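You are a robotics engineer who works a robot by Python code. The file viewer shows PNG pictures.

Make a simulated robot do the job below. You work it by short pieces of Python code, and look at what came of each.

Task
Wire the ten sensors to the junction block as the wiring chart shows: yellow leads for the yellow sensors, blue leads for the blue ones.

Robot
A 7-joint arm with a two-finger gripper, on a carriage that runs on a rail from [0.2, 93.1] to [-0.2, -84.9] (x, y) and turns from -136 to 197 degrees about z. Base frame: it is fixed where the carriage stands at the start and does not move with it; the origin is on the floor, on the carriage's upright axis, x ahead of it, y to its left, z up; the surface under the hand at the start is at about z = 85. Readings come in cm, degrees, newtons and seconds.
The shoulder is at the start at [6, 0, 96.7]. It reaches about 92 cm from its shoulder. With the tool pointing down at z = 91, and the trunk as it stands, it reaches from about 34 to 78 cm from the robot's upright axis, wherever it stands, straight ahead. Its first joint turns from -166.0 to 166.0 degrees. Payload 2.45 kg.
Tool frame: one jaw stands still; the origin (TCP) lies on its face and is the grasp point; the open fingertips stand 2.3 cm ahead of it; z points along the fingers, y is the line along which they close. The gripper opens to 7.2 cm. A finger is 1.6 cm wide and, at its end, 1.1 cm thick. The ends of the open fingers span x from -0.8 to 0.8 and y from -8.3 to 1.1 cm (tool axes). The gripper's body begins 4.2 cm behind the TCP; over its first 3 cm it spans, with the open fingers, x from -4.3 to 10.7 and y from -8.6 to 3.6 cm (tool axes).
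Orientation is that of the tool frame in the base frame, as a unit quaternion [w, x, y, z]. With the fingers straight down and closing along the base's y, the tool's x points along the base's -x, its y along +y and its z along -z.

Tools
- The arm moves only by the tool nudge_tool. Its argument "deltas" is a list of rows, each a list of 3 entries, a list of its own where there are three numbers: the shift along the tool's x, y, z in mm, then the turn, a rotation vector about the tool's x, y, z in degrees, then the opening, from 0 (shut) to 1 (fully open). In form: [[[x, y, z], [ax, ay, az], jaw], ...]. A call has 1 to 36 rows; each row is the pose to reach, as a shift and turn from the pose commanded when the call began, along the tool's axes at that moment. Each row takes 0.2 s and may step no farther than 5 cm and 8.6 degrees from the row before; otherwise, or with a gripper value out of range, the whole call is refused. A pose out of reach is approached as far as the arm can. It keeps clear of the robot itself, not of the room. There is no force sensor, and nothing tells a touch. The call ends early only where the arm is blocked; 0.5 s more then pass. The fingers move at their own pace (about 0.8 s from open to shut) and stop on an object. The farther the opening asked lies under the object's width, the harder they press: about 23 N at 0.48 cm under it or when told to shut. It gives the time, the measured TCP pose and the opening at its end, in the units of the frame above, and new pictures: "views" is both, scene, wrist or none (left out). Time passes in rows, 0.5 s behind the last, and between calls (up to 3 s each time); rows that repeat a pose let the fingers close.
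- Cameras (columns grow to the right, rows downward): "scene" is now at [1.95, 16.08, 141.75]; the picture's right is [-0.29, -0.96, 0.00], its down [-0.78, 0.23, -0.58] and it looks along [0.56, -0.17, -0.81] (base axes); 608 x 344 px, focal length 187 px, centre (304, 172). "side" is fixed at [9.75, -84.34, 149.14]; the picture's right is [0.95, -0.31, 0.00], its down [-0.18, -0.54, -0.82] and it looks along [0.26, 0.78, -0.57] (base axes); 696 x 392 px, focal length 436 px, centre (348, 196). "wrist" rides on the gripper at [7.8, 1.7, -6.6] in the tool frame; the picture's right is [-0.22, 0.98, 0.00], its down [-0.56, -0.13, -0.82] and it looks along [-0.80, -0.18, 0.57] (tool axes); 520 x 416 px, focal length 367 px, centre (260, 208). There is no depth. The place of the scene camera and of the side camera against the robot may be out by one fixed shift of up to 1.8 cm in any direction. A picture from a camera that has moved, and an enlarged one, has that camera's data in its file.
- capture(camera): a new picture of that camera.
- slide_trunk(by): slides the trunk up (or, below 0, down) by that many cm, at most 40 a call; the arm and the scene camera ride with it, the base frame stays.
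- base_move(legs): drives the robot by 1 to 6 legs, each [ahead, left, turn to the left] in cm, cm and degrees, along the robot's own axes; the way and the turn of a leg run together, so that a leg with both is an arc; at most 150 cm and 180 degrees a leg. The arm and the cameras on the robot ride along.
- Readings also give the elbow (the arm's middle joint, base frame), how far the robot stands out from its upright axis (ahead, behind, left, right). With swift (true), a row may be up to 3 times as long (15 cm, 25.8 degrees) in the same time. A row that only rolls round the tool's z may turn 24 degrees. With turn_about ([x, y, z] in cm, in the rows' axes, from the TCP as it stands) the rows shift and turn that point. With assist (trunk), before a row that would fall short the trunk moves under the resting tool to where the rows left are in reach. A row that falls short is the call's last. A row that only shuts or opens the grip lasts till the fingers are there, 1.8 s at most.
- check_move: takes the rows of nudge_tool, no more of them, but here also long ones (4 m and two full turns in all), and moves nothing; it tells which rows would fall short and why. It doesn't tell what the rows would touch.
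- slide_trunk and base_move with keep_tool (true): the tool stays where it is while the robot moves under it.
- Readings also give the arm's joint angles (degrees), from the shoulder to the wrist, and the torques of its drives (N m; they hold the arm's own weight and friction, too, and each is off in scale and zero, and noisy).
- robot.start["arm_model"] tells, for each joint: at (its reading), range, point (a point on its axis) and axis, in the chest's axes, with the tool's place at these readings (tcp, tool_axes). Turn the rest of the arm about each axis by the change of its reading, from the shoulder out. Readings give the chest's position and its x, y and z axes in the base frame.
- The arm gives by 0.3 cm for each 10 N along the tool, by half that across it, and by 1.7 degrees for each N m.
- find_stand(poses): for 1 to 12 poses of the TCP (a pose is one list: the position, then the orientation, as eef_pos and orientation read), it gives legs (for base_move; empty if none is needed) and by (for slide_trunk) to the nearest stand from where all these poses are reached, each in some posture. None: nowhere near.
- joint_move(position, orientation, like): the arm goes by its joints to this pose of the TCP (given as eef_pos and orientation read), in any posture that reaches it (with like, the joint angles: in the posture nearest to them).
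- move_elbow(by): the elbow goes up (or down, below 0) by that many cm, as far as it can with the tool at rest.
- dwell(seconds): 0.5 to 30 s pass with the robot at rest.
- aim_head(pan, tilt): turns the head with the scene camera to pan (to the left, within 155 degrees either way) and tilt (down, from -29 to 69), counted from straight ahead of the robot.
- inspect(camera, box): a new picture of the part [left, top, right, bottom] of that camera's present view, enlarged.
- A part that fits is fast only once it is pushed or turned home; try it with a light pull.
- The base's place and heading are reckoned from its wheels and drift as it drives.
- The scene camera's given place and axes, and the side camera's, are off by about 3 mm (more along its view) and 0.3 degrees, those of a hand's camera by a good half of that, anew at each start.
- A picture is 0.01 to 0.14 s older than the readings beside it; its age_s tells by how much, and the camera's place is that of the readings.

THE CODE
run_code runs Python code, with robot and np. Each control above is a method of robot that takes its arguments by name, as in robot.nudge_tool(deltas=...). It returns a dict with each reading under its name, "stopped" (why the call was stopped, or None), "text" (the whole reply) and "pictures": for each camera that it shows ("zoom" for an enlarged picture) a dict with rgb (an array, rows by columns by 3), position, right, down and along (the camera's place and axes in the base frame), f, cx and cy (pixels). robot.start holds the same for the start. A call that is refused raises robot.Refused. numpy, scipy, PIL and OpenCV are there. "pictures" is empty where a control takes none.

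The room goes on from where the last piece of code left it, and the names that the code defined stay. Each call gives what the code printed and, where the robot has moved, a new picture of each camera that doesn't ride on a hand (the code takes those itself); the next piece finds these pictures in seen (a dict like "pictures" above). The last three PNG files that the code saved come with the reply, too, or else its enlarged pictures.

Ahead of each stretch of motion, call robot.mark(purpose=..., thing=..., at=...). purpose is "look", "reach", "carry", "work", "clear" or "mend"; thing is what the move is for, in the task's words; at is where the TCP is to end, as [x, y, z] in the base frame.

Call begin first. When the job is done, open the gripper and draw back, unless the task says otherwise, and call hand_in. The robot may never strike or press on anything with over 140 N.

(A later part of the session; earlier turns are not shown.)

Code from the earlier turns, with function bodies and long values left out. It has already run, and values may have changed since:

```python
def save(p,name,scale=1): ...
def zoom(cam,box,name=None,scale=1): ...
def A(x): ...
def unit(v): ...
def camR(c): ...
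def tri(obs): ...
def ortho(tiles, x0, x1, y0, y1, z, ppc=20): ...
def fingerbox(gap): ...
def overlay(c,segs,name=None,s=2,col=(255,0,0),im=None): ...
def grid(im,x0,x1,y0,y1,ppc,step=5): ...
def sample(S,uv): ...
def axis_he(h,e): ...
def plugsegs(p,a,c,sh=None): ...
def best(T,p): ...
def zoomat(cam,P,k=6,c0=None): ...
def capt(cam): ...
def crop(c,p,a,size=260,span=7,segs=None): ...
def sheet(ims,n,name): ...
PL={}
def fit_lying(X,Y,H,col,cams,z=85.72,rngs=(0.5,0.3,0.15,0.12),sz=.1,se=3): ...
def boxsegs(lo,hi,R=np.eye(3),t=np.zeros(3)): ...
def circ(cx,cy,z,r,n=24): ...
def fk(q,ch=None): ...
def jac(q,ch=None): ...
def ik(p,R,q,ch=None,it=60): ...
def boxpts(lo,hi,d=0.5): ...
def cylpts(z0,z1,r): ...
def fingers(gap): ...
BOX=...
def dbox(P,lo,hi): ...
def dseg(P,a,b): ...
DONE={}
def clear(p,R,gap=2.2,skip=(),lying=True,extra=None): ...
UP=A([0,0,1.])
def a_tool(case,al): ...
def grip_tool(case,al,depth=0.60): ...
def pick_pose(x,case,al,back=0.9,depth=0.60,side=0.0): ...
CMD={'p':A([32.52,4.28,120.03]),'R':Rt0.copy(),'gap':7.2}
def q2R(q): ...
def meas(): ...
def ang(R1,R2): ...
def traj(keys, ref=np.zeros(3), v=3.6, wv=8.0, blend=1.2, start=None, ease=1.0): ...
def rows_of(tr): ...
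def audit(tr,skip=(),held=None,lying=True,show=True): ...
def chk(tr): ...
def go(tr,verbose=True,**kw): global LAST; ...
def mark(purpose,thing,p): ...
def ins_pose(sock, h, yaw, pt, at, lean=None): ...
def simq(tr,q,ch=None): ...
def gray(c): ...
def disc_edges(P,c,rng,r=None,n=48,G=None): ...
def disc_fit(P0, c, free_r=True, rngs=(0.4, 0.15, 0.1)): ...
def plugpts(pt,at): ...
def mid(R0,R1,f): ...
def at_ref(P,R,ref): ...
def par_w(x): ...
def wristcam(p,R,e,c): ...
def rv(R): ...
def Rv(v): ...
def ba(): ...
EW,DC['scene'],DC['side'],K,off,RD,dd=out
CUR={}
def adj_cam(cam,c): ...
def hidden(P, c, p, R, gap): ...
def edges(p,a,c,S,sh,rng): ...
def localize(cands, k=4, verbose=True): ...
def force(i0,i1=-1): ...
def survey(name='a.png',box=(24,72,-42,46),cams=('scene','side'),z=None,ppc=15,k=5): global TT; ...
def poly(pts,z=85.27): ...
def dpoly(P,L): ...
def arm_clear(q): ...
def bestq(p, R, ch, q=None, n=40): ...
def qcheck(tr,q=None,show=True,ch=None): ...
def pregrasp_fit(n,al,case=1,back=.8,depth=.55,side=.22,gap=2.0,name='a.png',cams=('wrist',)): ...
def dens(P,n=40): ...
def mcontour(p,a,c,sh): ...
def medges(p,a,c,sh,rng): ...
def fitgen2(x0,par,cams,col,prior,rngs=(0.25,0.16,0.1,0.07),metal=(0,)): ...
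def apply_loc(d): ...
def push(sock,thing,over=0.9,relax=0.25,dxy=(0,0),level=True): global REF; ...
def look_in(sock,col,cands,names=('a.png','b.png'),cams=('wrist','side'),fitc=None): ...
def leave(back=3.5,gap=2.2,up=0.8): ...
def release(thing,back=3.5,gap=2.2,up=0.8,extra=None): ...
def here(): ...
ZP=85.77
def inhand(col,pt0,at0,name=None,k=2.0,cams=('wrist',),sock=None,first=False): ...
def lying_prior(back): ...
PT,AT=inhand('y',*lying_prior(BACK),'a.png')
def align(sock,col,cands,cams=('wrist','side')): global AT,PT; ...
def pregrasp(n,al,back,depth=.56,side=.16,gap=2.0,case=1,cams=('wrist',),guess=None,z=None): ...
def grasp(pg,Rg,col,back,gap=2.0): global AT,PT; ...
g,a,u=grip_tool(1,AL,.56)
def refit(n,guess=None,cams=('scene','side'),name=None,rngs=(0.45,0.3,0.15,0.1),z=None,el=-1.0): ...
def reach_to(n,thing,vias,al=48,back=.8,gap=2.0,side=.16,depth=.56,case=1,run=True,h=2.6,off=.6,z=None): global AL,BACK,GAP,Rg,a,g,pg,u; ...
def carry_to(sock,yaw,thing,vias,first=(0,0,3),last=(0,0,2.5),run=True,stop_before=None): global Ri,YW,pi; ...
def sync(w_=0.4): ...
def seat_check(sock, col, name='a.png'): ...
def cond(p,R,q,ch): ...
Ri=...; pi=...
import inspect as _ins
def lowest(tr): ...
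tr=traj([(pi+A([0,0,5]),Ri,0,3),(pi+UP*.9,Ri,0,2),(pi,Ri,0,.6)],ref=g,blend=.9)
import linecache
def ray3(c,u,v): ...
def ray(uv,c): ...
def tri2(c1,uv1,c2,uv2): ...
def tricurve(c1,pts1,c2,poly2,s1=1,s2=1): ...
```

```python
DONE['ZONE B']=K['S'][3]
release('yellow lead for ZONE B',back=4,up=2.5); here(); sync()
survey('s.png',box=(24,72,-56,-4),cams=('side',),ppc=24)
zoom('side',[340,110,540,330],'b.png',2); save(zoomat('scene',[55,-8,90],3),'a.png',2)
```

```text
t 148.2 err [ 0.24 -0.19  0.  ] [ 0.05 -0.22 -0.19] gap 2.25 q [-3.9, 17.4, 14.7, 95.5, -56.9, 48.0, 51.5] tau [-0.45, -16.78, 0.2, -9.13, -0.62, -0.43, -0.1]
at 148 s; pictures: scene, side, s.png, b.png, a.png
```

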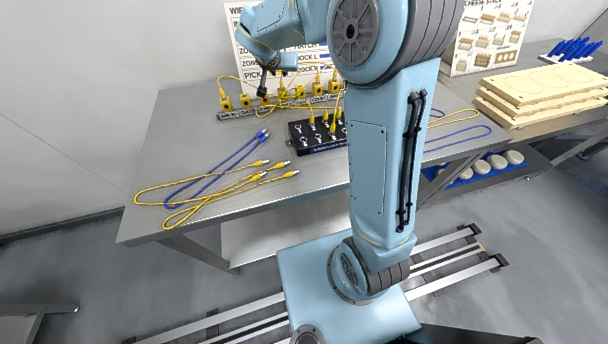

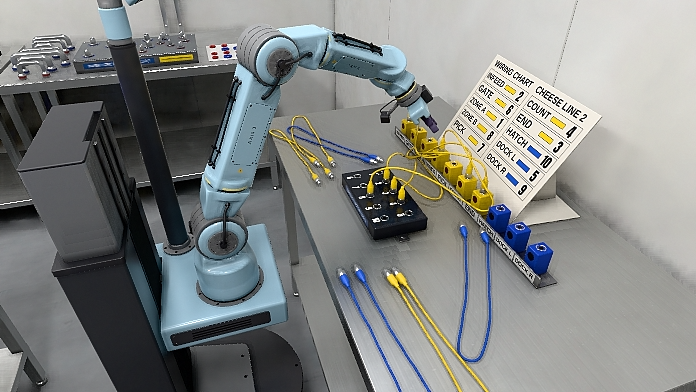

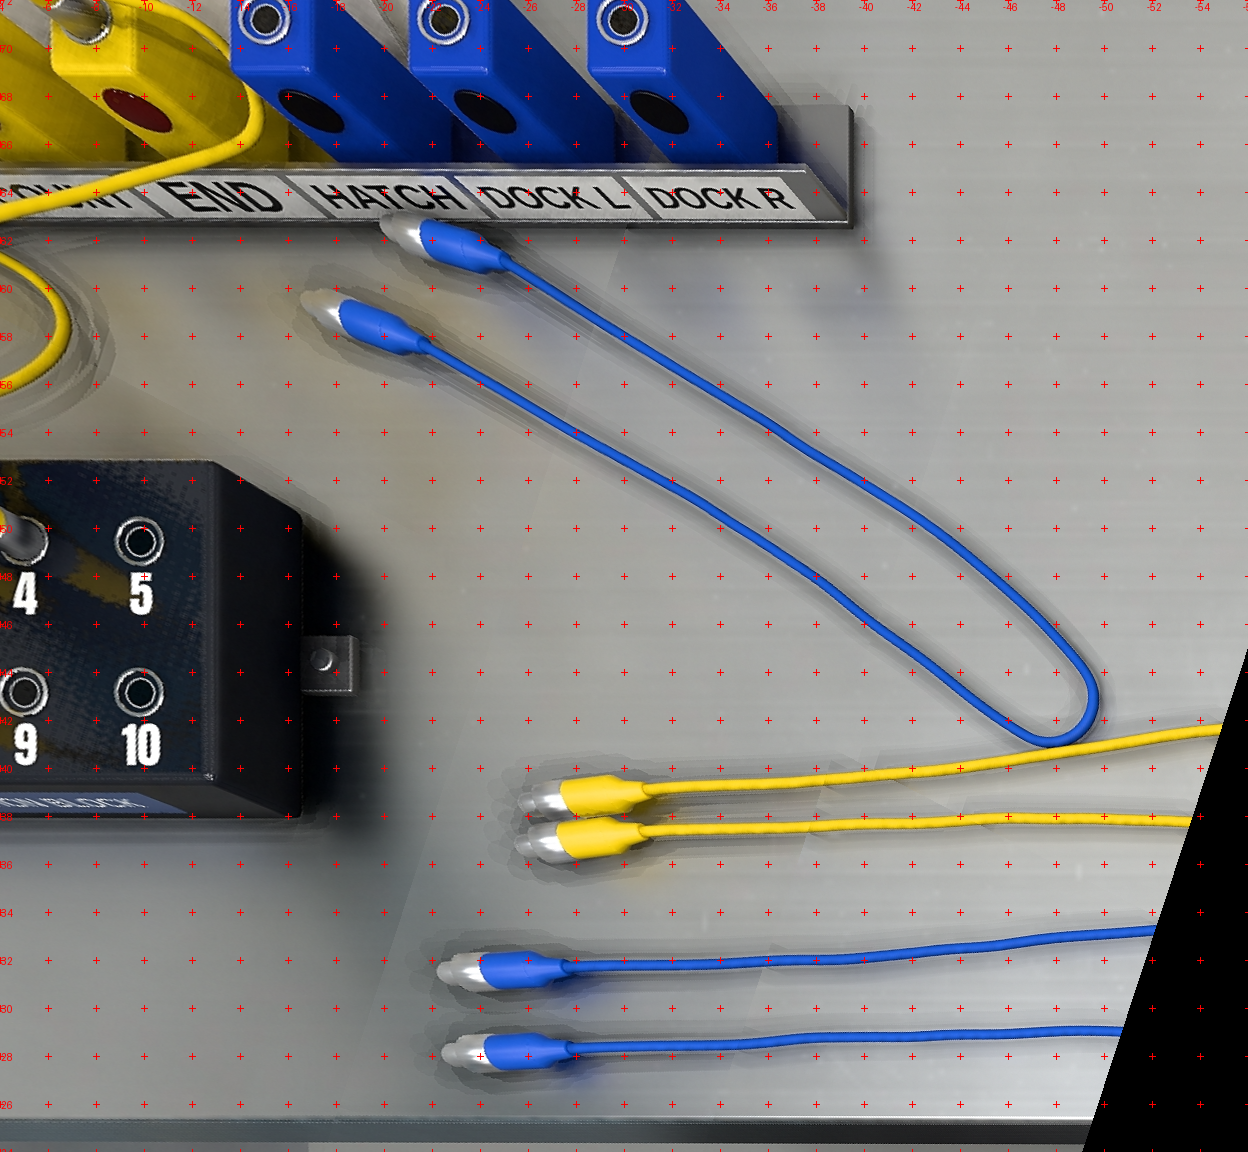

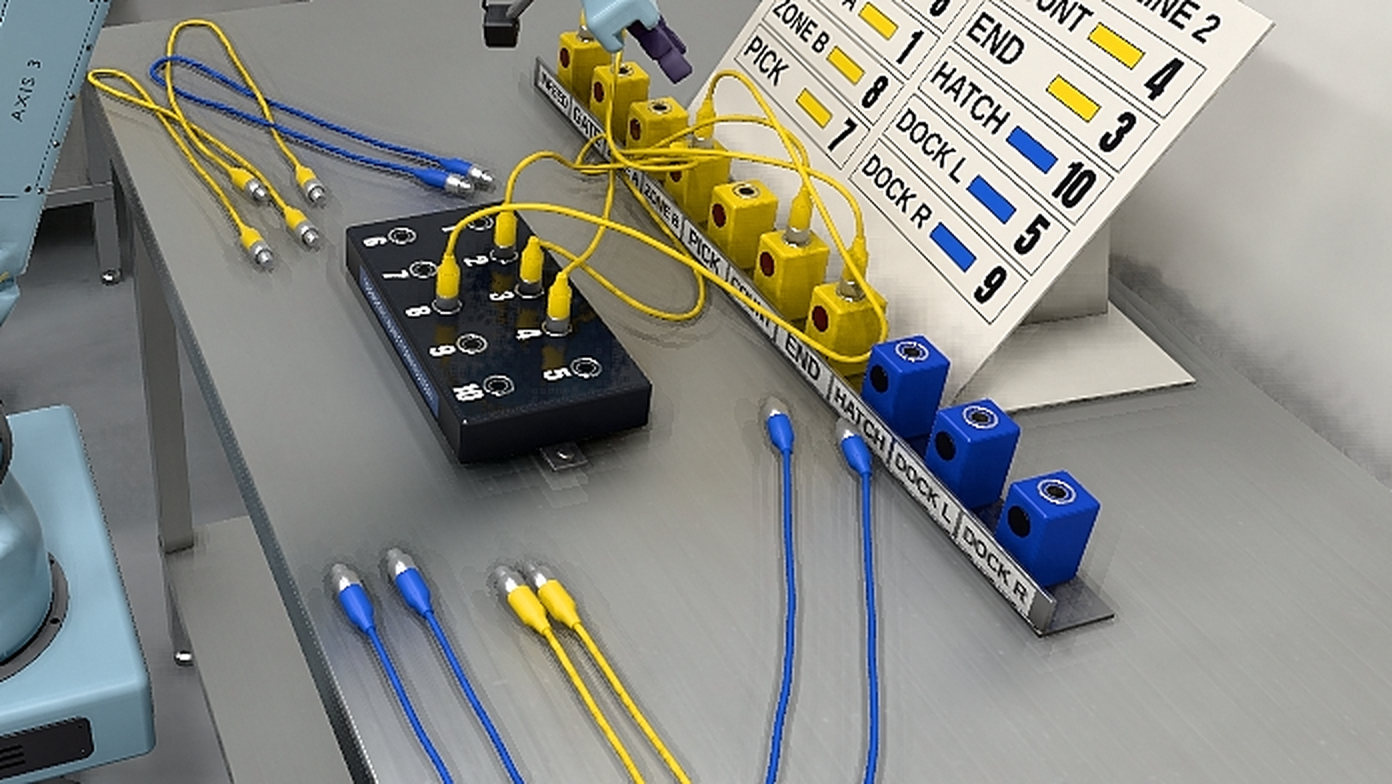

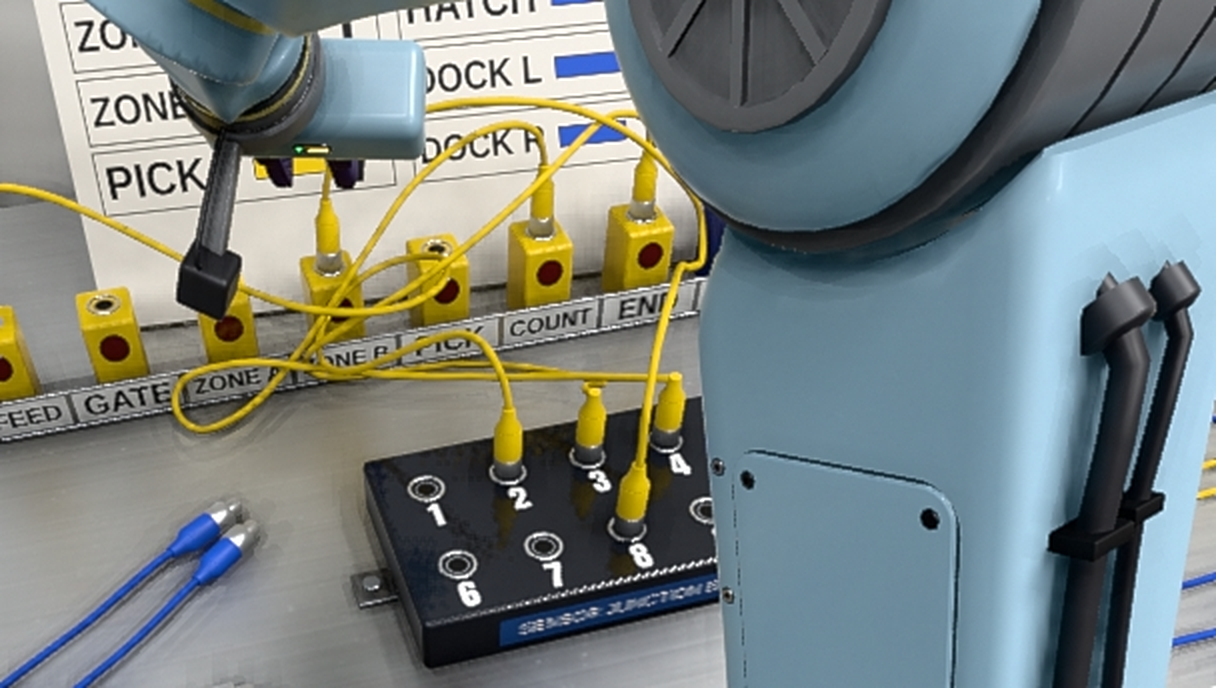

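```python
ims=refit('R3a',(61.9,-22.1,67),cams=('side',))+refit('R3b',(58.7,-18.7,65),cams=('side',)); sheet(ims,2,'a.png')
print(BOX)
for bk in (.8,1.4,4.3):
    p_,R_=pick_pose(PL['R3a'][0],1,48,back=bk,depth=.56,side=.16 if bk<2 else -.2); print(bk,clear(p_,R_,1.6,skip=('R3a',)), (fingers(1.6)@R_.T+p_)[:,2].min())
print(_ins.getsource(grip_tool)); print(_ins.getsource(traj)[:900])
```

```text
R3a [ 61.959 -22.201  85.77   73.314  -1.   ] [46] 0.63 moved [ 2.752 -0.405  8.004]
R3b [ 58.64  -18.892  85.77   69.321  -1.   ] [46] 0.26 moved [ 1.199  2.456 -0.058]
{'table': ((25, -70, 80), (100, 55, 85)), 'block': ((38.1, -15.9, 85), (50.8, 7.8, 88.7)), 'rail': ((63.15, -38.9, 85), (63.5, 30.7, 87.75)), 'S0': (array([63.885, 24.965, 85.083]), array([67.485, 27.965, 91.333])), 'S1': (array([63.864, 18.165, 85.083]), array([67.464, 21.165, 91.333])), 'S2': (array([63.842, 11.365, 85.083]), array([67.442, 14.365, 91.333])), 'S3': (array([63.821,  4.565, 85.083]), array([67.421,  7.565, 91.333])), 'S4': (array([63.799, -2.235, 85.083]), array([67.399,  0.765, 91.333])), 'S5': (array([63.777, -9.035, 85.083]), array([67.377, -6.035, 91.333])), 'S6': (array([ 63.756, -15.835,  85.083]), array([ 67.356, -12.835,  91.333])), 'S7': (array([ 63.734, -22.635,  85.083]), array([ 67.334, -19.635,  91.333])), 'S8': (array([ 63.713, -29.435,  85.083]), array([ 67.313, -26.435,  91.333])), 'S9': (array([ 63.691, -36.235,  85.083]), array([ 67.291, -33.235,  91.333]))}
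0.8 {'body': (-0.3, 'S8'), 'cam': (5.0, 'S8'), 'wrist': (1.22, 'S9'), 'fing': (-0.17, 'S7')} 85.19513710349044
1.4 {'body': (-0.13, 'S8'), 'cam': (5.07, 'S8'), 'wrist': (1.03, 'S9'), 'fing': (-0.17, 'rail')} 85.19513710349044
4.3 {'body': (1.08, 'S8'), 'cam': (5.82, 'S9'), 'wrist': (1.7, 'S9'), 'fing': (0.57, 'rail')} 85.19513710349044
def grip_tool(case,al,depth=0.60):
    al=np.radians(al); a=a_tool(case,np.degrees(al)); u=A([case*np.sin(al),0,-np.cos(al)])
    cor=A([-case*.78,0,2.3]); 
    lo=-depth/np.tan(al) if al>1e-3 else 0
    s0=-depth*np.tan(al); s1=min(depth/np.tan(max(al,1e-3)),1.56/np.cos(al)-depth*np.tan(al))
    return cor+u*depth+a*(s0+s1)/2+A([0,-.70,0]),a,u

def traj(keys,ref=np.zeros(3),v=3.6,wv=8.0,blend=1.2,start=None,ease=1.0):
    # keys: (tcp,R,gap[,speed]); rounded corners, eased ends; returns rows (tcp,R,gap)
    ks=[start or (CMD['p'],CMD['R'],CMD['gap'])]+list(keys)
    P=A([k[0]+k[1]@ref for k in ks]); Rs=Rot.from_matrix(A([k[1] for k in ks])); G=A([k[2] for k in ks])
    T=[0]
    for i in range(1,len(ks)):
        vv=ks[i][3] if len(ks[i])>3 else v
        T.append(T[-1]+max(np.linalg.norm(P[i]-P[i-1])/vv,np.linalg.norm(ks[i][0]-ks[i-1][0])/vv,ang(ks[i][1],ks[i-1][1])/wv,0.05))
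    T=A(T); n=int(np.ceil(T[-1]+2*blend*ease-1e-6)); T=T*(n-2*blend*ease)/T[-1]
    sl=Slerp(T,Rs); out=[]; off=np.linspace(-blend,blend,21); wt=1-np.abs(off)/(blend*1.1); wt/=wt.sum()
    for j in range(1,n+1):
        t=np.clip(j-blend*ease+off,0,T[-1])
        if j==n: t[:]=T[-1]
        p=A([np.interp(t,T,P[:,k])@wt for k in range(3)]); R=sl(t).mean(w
at 148 s; pictures: a.png
```

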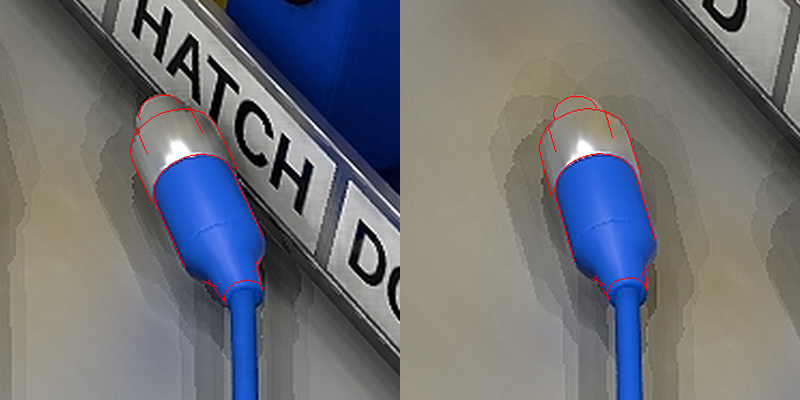

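```python
AL=48; g,a,u=grip_tool(1,AL,.56)
xc=A([60.25,-26.4,ZP,57,0]); pg,Rg=pick_pose(xc,1,AL,back=0,depth=.56,side=-.1); print(clear(pg,Rg,1.4,skip=('R3a',)))
pre=pg+UP*2.6; GAP=1.4
ks=[(at_ref(P,mid(CMD['R'],Rg,f),g),mid(CMD['R'],Rg,f),GAP) for P,f in [([58,4,105],.08),([54,-14,105],.6),([56.5,-24.5,97],.97)]]
tr=traj(ks+[(pre+UP*2.5,Rg,GAP),(pre,Rg,GAP,2.2)],ref=g); audit(tr); Q=qcheck(tr); chk(tr); lowest(tr)
```

```text
{'body': (2.21, 'table'), 'cam': (5.83, 'S8'), 'wrist': (4.21, 'S9'), 'fing': (0.87, 'rail')}
23 rows, max step [3.4 7.7] {'body': (3.63, 'S9', 22), 'cam': (8.43, 'S8', 22), 'wrist': (5.54, 'S9', 22), 'fing': (1.32, 'rail', 22)}
end q [40. 42.  1. 73. 20. 93. 40.] margin [123.  76. 130.  52. 108.  65. 122.] dq [3. 4. 1. 2. 6. 4. 4.] ikerr 0.01 min|q6| 49.0 arm clear 8.6 elbow [ 29. -19. 112.]
every row is in reach
0  body[ 55.   2. 102.] cam[50. 13. 98.] wrist[ 55.  11. 104.] fing[62.  5. 98.]
1  body[ 54.   1. 104.] cam[ 49.  13. 100.] wrist[ 53.  10. 106.] fing[60.  4. 99.]
2  body[ 52.   0. 106.] cam[ 47.  12. 103.] wrist[ 51.   8. 109.] fing[ 58.   3. 102.]
3  body[ 50.  -1. 107.] cam[ 48.  10. 106.] wrist[ 50.   7. 111.] fing[ 57.   2. 103.]
4  body[ 49.  -2. 108.] cam[ 48.   9. 107.] wrist[ 50.   4. 112.] fing[ 56.   1. 104.]
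5  body[ 48.  -4. 108.] cam[ 48.   7. 108.] wrist[ 49.   2. 112.] fing[ 55.  -1. 104.]
6  body[ 48.  -6. 108.] cam[ 49.   5. 109.] wrist[ 49.  -1. 113.] fing[ 55.  -3. 104.]
7  body[ 47.  -7. 108.] cam[ 49.   3. 110.] wrist[ 49.  -4. 113.] fing[ 54.  -5. 104.]
8  body[ 46.  -9. 108.] cam[ 49.   1. 111.] wrist[ 49.  -8. 113.] fing[ 54.  -7. 104.]
9  body[ 46. -10. 108.] cam[ 50.  -1. 112.] wrist[ 49. -11. 113.] fing[ 53.  -9. 104.]
10  body[ 47. -16. 108.] cam[ 50.  -4. 113.] wrist[ 49. -14. 113.] fing[ 53. -12. 104.]
11  body[ 46. -17. 107.] cam[ 51.  -6. 114.] wrist[ 49. -17. 113.] fing[ 53. -14. 104.]
12  body[ 46. -19. 107.] cam[ 52.  -9. 114.] wrist[ 50. -20. 112.] fing[ 53. -15. 103.]
13  body[ 46. -20. 105.] cam[ 53. -11. 113.] wrist[ 50. -23. 110.] fing[ 53. -17. 102.]
14  body[ 46. -21. 104.] cam[ 54. -14. 113.] wrist[ 51. -25. 108.] fing[ 53. -18. 101.]
15  body[ 47. -22. 103.] cam[ 54. -23. 111.] wrist[ 51. -27. 107.] fing[ 54. -20.  99.]
16  body[ 52. -28. 101.] cam[ 54. -26. 110.] wrist[ 51. -30. 105.] fing[ 54. -21.  98.]
17  body[ 52. -30.  99.] cam[ 55. -28. 108.] wrist[ 52. -32. 103.] fing[ 55. -23.  97.]
18  body[ 53. -31.  97.] cam[ 56. -30. 106.] wrist[ 53. -33. 100.] fing[ 56. -24.  95.]
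19  body[ 54. -32.  94.] cam[ 57. -31. 103.] wrist[ 54. -34.  97.] fing[ 58. -25.  92.]
20  body[ 55. -32.  92.] cam[ 58. -32. 100.] wrist[ 55. -35.  95.] fing[ 59. -25.  90.]
21  body[ 55. -32.  90.] cam[ 58. -32.  99.] wrist[ 56. -35.  93.] fing[ 61. -27.  88.]
22  body[ 55. -32.  90.] cam[ 58. -32.  98.] wrist[ 56. -35.  93.] fing[ 61. -27.  88.]
at 148 s; pictures: scene, side
```

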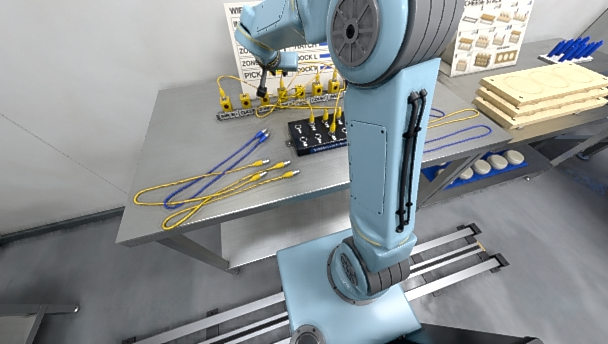

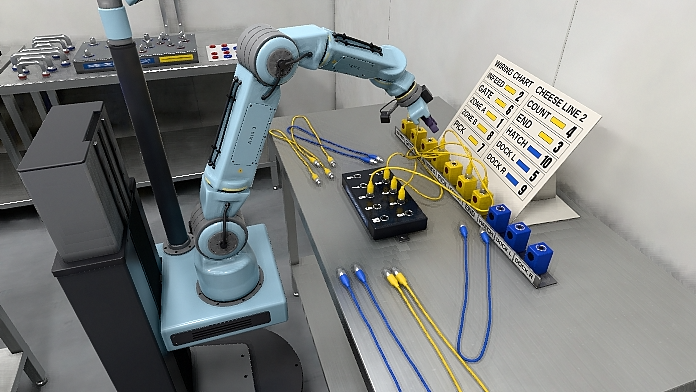

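```python
mark('reach','blue lead for DOCK L, cable behind the plug that lies against the rail',pg); go(tr); here(); print(CUR['p']-CMD['p']); sync()
refit('R3a',cams=('wrist',)); refit('R3b',cams=('wrist',))
cw=capt('wrist'); x=PL['R3a'][0]
im=overlay(cw,plugsegs(x[:3],axis_he(x[3],x[4]),cw)); overlay(cw,fingerbox(GAP)@Rg.T+pg,'a.png',col=(0,255,0),im=im)
grid(ortho([cw],54,66,-32,-16,85.6,60),54,66,-32,-16,60,1).save('b.png')
```

```text
t 153.1 err [-0.01  0.15  0.11] [-0.06 -0.04 -0.2 ] gap 1.42 q [40.6, 41.6, 1.6, 73.6, 20.6, 92.4, 39.7] tau [-0.02, -24.7, -0.04, -7.76, 0.84, 0.48, 0.06]
[0.057 0.152 0.134]
R3a [ 61.989 -22.28   85.77   73.546  -1.   ] [51, 27] 0.57 moved [ 0.029 -0.079  0.232]
R3b [ 58.655 -18.975  85.77   69.845  -1.   ] [52, 27] 0.52 moved [ 0.015 -0.083  0.524]
at 153 s; pictures: scene, side, a.png, b.png
```

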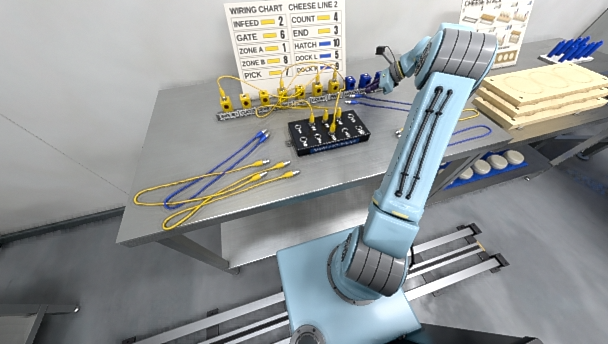

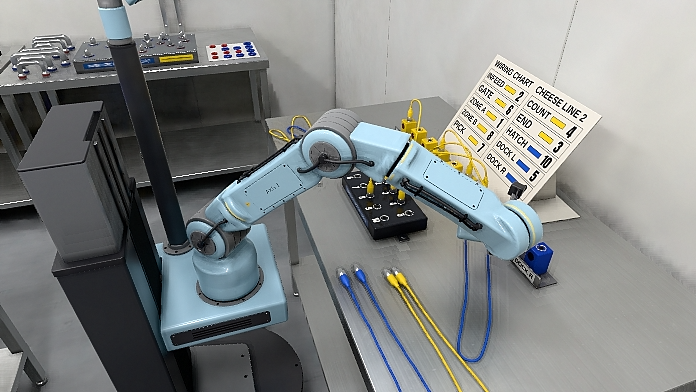

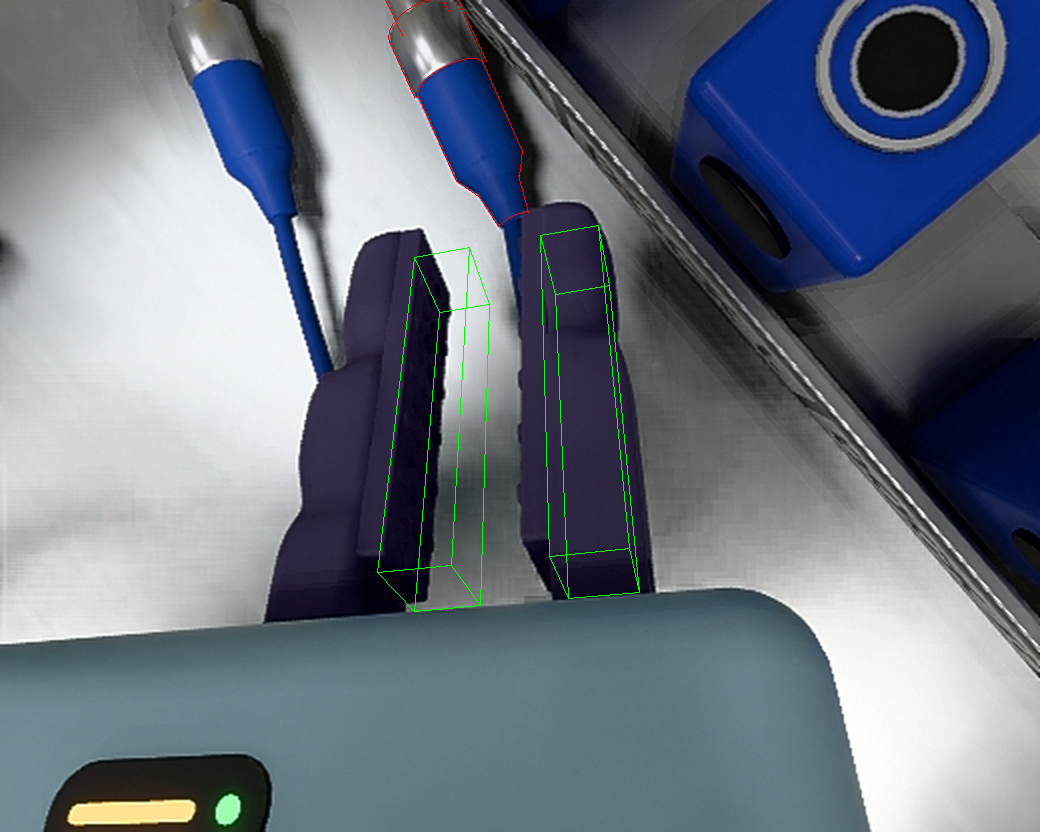

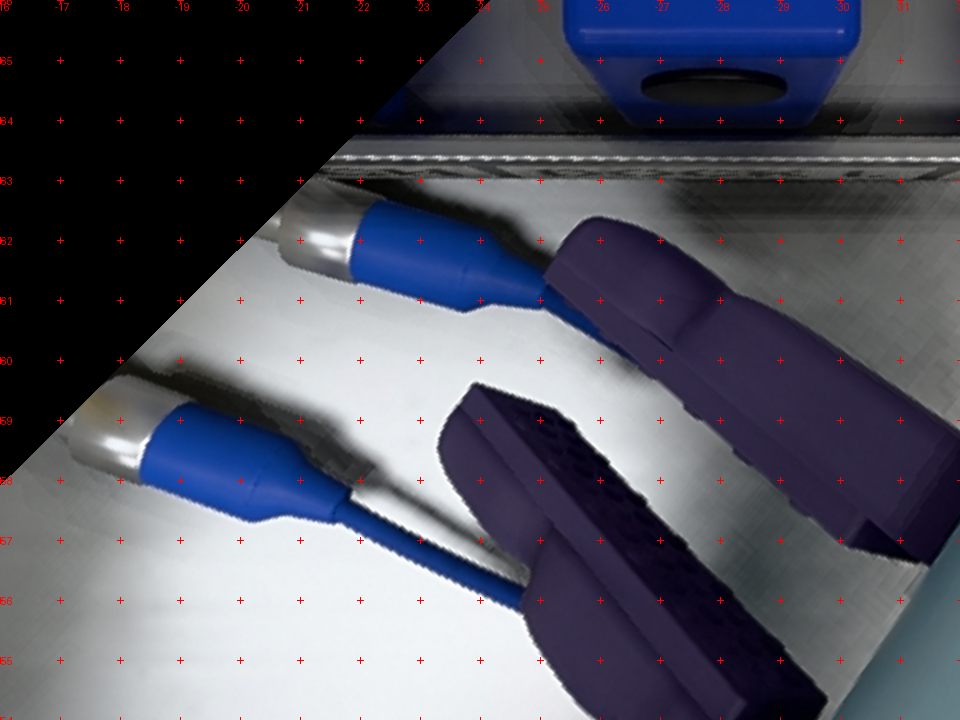

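```python
go(traj([(pg+UP*1.3,Rg,GAP,1.3),(pg,Rg,GAP,.8)],blend=.5)+[(pg,Rg,GAP),(pg,Rg,0)])
p1=pg+A([-2.5,-2.6,0.1]); mark('work','blue lead for DOCK L, slide its plug away from the rail',p1)
go(traj([(p1,Rg,0,1.2)],blend=.7)); here()
cw=capt('wrist'); save(cw,'a.png',2); refit('R3a',(59.3,-24.9,68),cams=('wrist',),name='b.png');
```

```text
t 154.7 err [-0.23 -0.04 -0.17] [-0.06 -0.04 -0.2 ] gap 0.32 q [40.9, 43.1, 1.6, 76.0, 22.4, 89.3, 37.7] tau [-0.24, -24.37, 0.16, -7.92, 0.7, 0.57, 0.1]
t 156.1 err [-0.11 -0.09  0.13] [-0.06 -0.04 -0.2 ] gap 0.32 q [44.2, 42.8, 1.5, 76.2, 20.0, 92.4, 34.6] tau [-0.19, -24.18, 0.02, -8.06, 0.69, 0.65, 0.12]
R3a [ 59.3  -24.9   85.77  68.    -1.  ] [0, 0] 0.0 moved [-2.689 -2.62  -5.546]
at 156 s; pictures: scene, side, a.png, b.png
```

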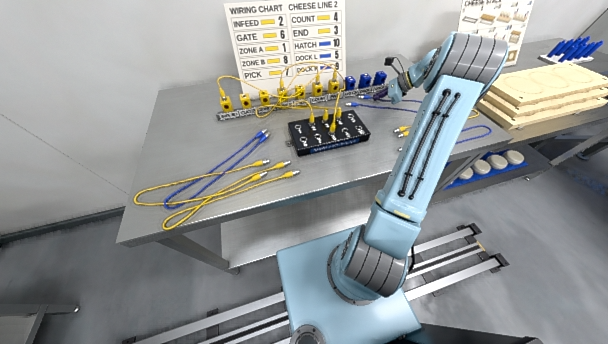

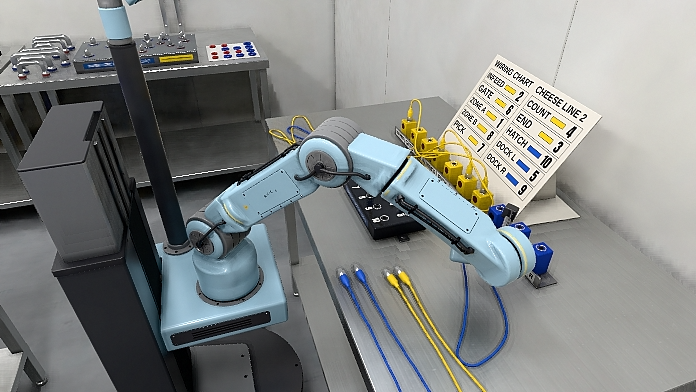

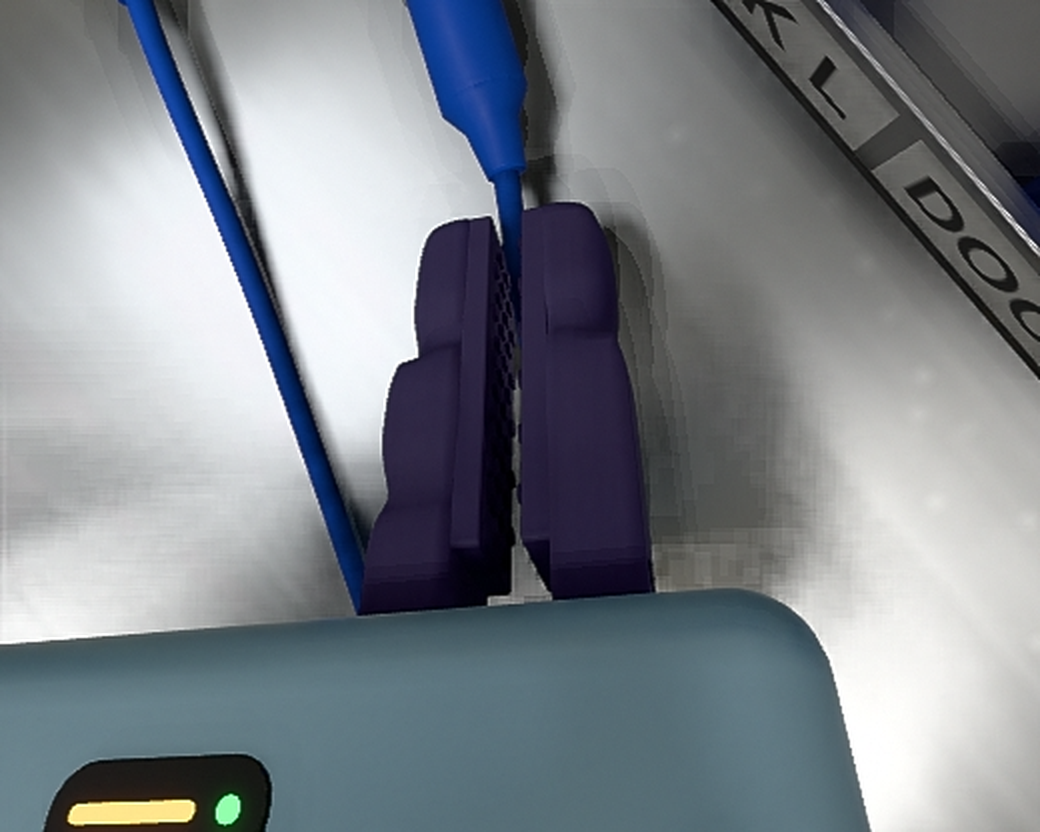

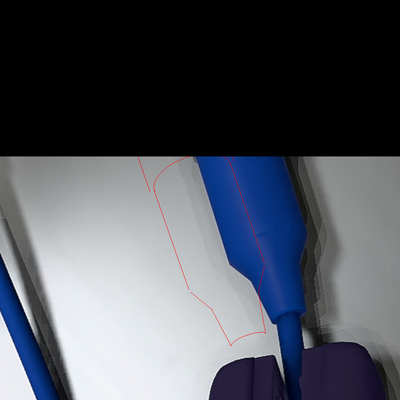

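```python
sync(); refit('R3a',(59.9,-24.75,67),cams=('wrist',),name='b.png')
x=PL['R3a'][0].copy(); GAP=2.0; BACK=.8
pg,Rg=pick_pose(x,1,AL,back=BACK,depth=.56,side=.2); print(clear(pg,Rg,GAP,skip=('R3a',)))
p0,R0=CMD['p'].copy(),CMD['R'].copy()
tr=[(p0,R0,1.2)]+traj([(p0+UP*1.5+R0[:,1]*.3,R0,1.7,1.2),(pg+UP*2.2,Rg,GAP,1.8)],start=(p0,R0,1.2),ref=g,blend=.8,ease=.8); audit(tr,skip=('R3a',))
mark('reach','blue lead for DOCK L, first plug',pg); go(tr); pg,Rg=pregrasp('R3a',AL,BACK,side=.2)
```

```text
R3a [ 60.183 -25.091  85.77   66.692  -1.   ] [35, 0] 0.5 moved [ 0.883 -0.191 -1.308]
{'body': (1.88, 'S8'), 'cam': (5.83, 'S8'), 'wrist': (3.01, 'S9'), 'fing': (1.01, 'rail')}
6 rows, max step [1.7 4. ] {'body': (2.33, 'table', 0), 'cam': (6.69, 'S8', 0), 'wrist': (4.21, 'S9', 5), 'fing': (1.23, 'rail', 5)}
t 158.4 err [-0.27  0.14 -0.28] [-0.09  0.02 -0.36] gap 2.02 q [41.4, 44.9, 4.3, 68.6, 12.1, 100.8, 32.7] tau [-0.02, -25.8, 0.53, -7.69, 0.83, 0.55, 0.08]
reading-cmd [-0.217  0.14  -0.241]
R3a [ 59.248 -24.195  85.77   55.58   -1.   ] [38, 42] 0.41 moved [ -0.935   0.896 -11.112]
to go [-1.129  0.784 -1.959] turn 11.1 {'body': (2.21, 'table'), 'cam': (6.0, 'S8'), 'wrist': (5.22, 'table'), 'fing': (1.44, 'R3b')}
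at 158 s; pictures: scene, side, b.png, a.png
```

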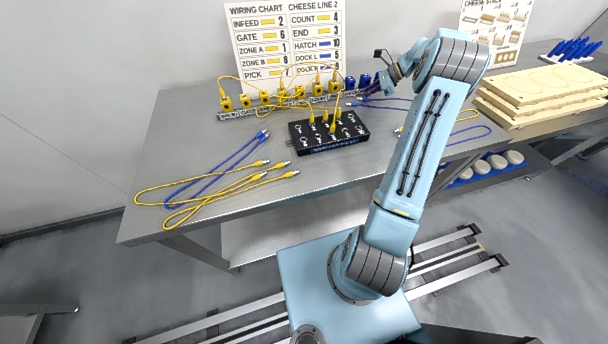

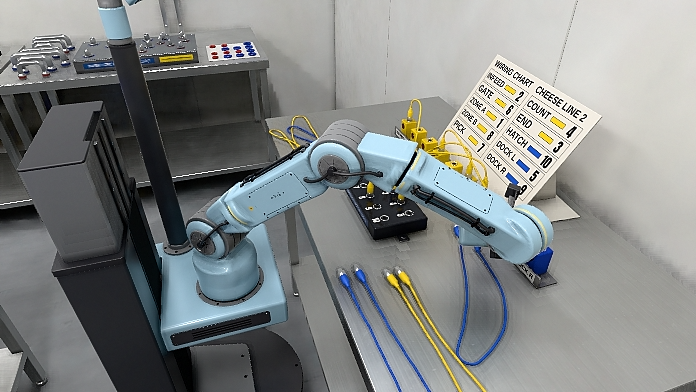

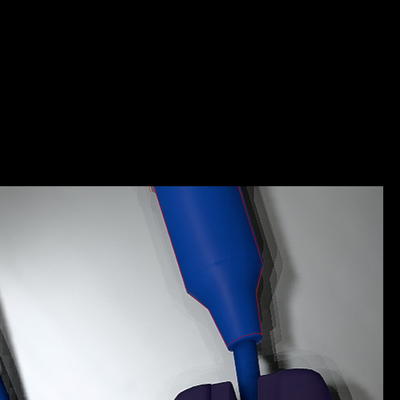

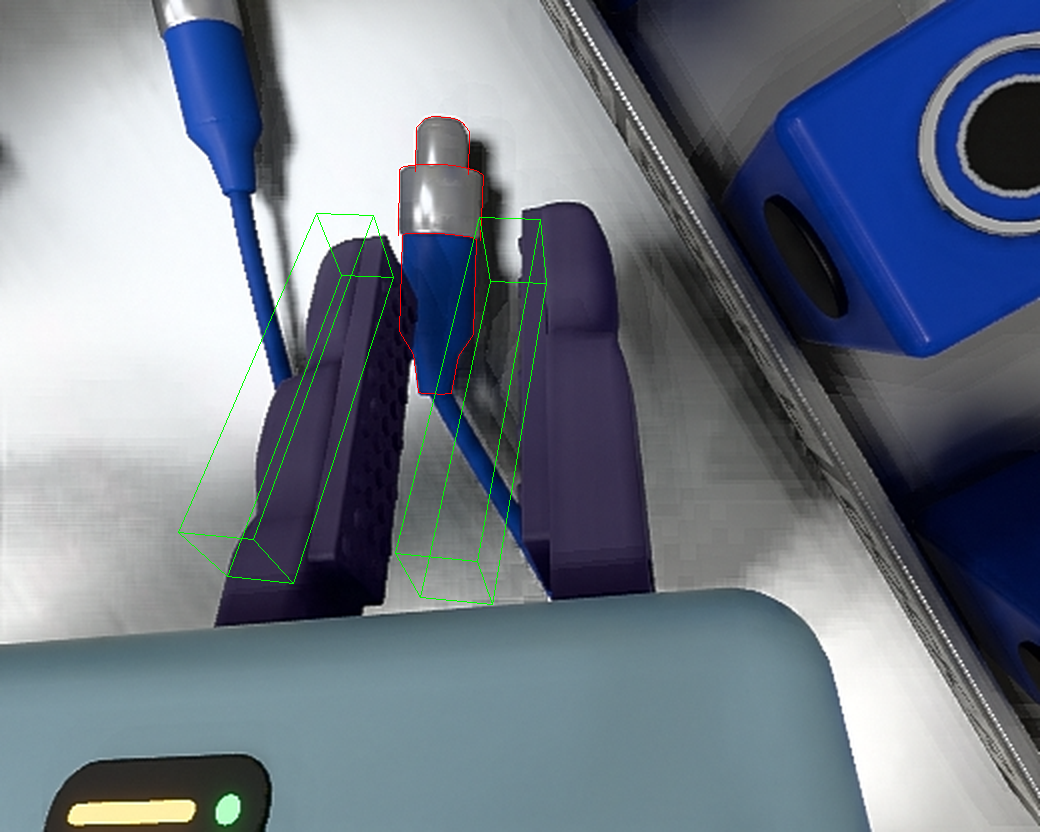

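```python
grasp(pg,Rg,'b',BACK); PL.pop('R3a')
for yw in (-40,-20,0,15):
    print('yaw',yw); tr,Q=carry_to(K['S'][8],yw,'blue lead into DOCK L',[([58,-26,95],.3),([62,-27.5,99.5],.8)],run=False)
```

```text
t 160.2 err [-0.05 -0.1   0.08] [-0.17 -0.18 -0.26] gap 1.35 q [40.3, 40.2, 0.9, 81.5, 25.3, 85.9, 37.6] tau [-0.25, -23.91, 0.09, -7.92, 0.7, 0.64, 0.12]
reading-cmd [ 0.049 -0.041  0.021]
in hand [ 0.174 -0.665  2.593] axial,depth,lat [ 0.115  0.025 -0.05 ] tilt [-1.99   0.936] [19, 39] 0.48 
yaw -40
seated {'body': (4.9, 'S7'), 'cam': (4.94, 'S6'), 'wrist': (7.11, 'END'), 'fing': (0.91, 'S8')}
19 rows, max step [1.9 8. ] {'body': (3.99, 'table', 0), 'cam': (6.0, 'S7', 18), 'wrist': (6.24, 'S9', 0), 'fing': (2.1, 'rail', 0), 'plug': (0.79, 'S8', 18)}
end q [ 16.  27.  -7.  87. -30.  32.  26.] margin [124.  78. 140.  60. 134.  74. 133.] dq [2. 2. 1. 2. 5. 7. 2.] ikerr 0.0 min|q6| 32.0 arm clear 8.9 elbow [ 27.  -6. 119.]
every row is in reach
yaw -20
seated {'body': (5.45, 'S7'), 'cam': (6.04, 'block'), 'wrist': (9.2, 'S7'), 'fing': (0.91, 'S8')}
21 rows, max step [1.8 7.8] {'body': (3.94, 'table', 0), 'cam': (7.48, 'block', 20), 'wrist': (6.21, 'S9', 0), 'fing': (2.09, 'rail', 0), 'plug': (0.79, 'S8', 20)}
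end q [ 32.  26.  10.  89.  -9.  27. -12.] margin [124.  78. 137.  58. 139.  74. 133.] dq [1. 1. 1. 2. 4. 7. 4.] ikerr 0.0 min|q6| 27.0 arm clear 8.9 elbow [ 24. -11. 120.]
every row is in reach
yaw 0
seated {'body': (6.3, 'S8'), 'cam': (7.31, 'table'), 'wrist': (10.28, 'S8'), 'fing': (0.91, 'S8')}
23 rows, max step [1.7 7.6] {'body': (3.91, 'table', 0), 'cam': (7.66, 'S8', 0), 'wrist': (6.2, 'S9', 0), 'fing': (2.09, 'rail', 0), 'plug': (0.79, 'S8', 22)}
end q [ 47.  29.  25.  86.   5.  35. -49.] margin [117.  78. 122.  61. 139.  74. 123.] dq [2. 1. 3. 2. 3. 5. 6.] ikerr 0.0 min|q6| 35.0 arm clear 8.9 elbow [ 23. -16. 118.]
every row is in reach
yaw 15
seated {'body': (5.36, 'S9'), 'cam': (7.31, 'table'), 'wrist': (9.87, 'S9'), 'fing': (0.91, 'S8')}
24 rows, max step [1.7 7.7] {'body': (3.92, 'table', 0), 'cam': (7.68, 'S8', 0), 'wrist': (6.21, 'S9', 0), 'fing': (2.09, 'rail', 0), 'plug': (0.79, 'S8', 23)}
end q [ 53.  33.  32.  81.   6.  47. -70.] margin [111.  78. 115.  66. 139.  74. 102.] dq [1. 1. 2. 2. 3. 4. 6.] ikerr 0.0 min|q6| 47.0 arm clear 8.9 elbow [ 23. -19. 117.]
every row is in reach
at 160 s; pictures: scene, side, a.png
```

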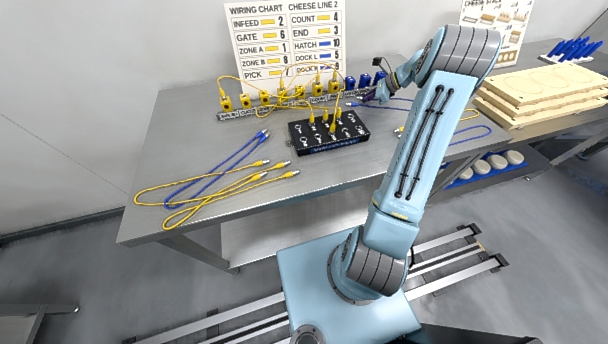

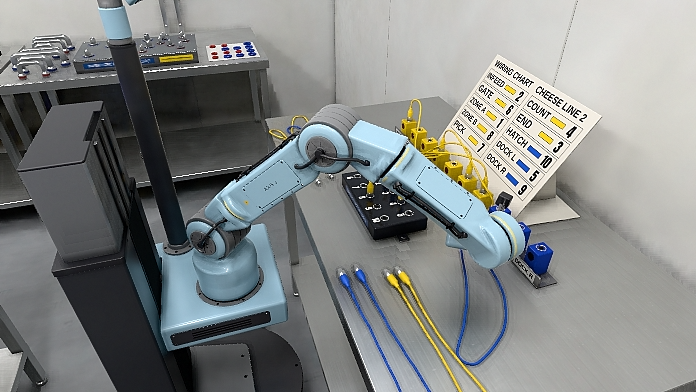

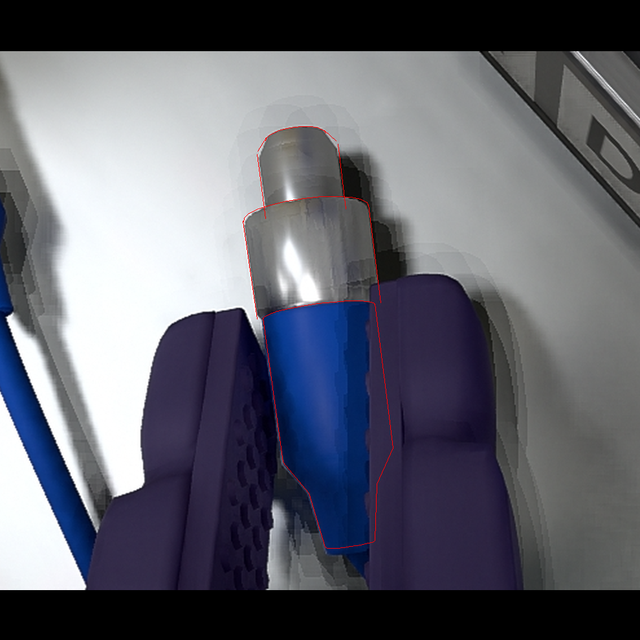

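```python
tr,Q=carry_to(K['S'][8],-30,'blue lead into DOCK L',[([58.5,-26,95],.3),([62.5,-27.5,99],.8)])
O=align(K['S'][8],'b',[('S',i) for i in (8,9,7)])
```

```text
seated {'body': (5.09, 'S7'), 'cam': (5.97, 'block'), 'wrist': (8.32, 'END'), 'fing': (0.91, 'S8')}
20 rows, max step [1.8 7.9] {'body': (3.96, 'table', 0), 'cam': (7.12, 'S7', 19), 'wrist': (6.22, 'S9', 0), 'fing': (2.09, 'rail', 0), 'plug': (0.79, 'S8', 19)}
end q [ 23.  26.   1.  89. -20.  28.   8.] margin [124.  78. 145.  58. 139.  74. 133.] dq [1. 1. 0. 2. 4. 7. 3.] ikerr 0.0 min|q6| 28.0 arm clear 8.9 elbow [ 25.  -8. 120.]
every row is in reach
t 164.9 err [ 0.09 -0.02  0.1 ] [-0.1   0.1  -0.02] gap 1.35 q [22.5, 25.9, -0.6, 88.3, -18.6, 27.8, 7.4] tau [0.2, -21.23, -0.59, -8.91, -0.16, -0.96, -0.14]
   S 8 [-0.025  0.165] 0.529 48
   S 9 [-0.039  0.245] 0.526 48
  shift [-0.043 -0.101  0.032 -0.04  -0.001 -0.014] n 2 chi2 1.4
reading-cmd [ 0.108 -0.027  0.088] true-cmd [ 0.064 -0.13   0.124]
in hand [ 0.213 -0.623  2.526] axial,depth,lat [-0.023 -0.075 -0.008] tilt [0.092 1.068] [19, 19, 39] 0.5 ('tip-socket', array([ 0.019, -0.062,  1.078]), 'lean', array([ 0.097, -0.023]))
at 165 s; pictures: scene, side, a.png
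```

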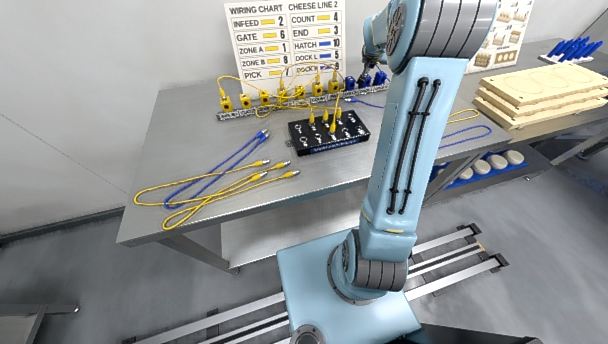

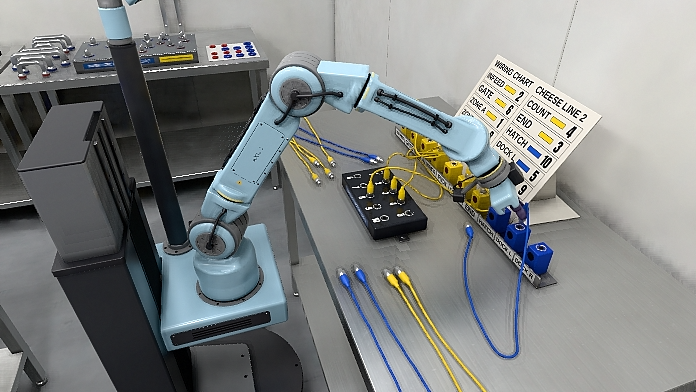

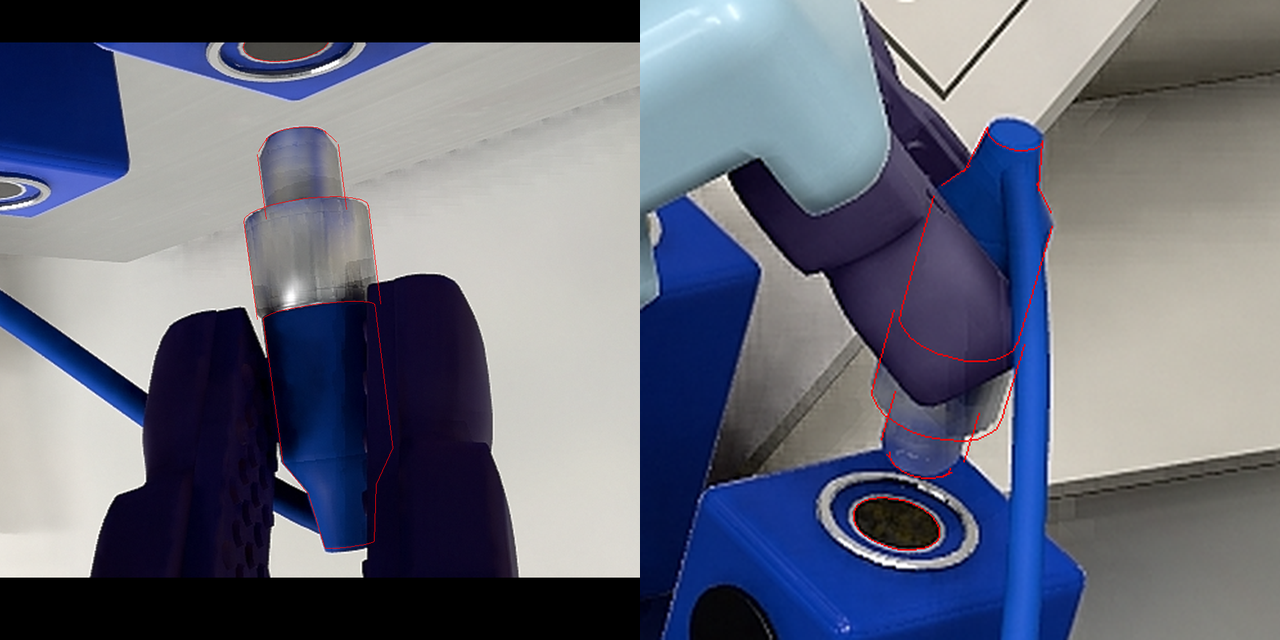

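```python
push(K['S'][8],'blue lead into DOCK L',level=False,dxy=(0,-0.03)); seat_check(K['S'][8],'b'); zoom('side',[420,170,580,380],'b.png',2);
```

```text
seated clearance {'body': (5.01, 'S7'), 'cam': (5.92, 'block'), 'wrist': (8.5, 'END'), 'fing': (0.77, 'S8')}
t 167.4 err [-0.08 -0.08  0.38] [-0.53 -0.53  0.02] gap 1.35 q [22.0, 26.6, -1.5, 91.1, -18.0, 23.0, 9.6] tau [1.46, -15.31, -1.69, -5.25, -0.13, 0.33, -0.12]
force [1.671 1.43  8.553]
collar above socket (side) -0.039 [20] 0.24 | hand: -0.05
at 167 s; pictures: scene, side, a.png, b.png
```

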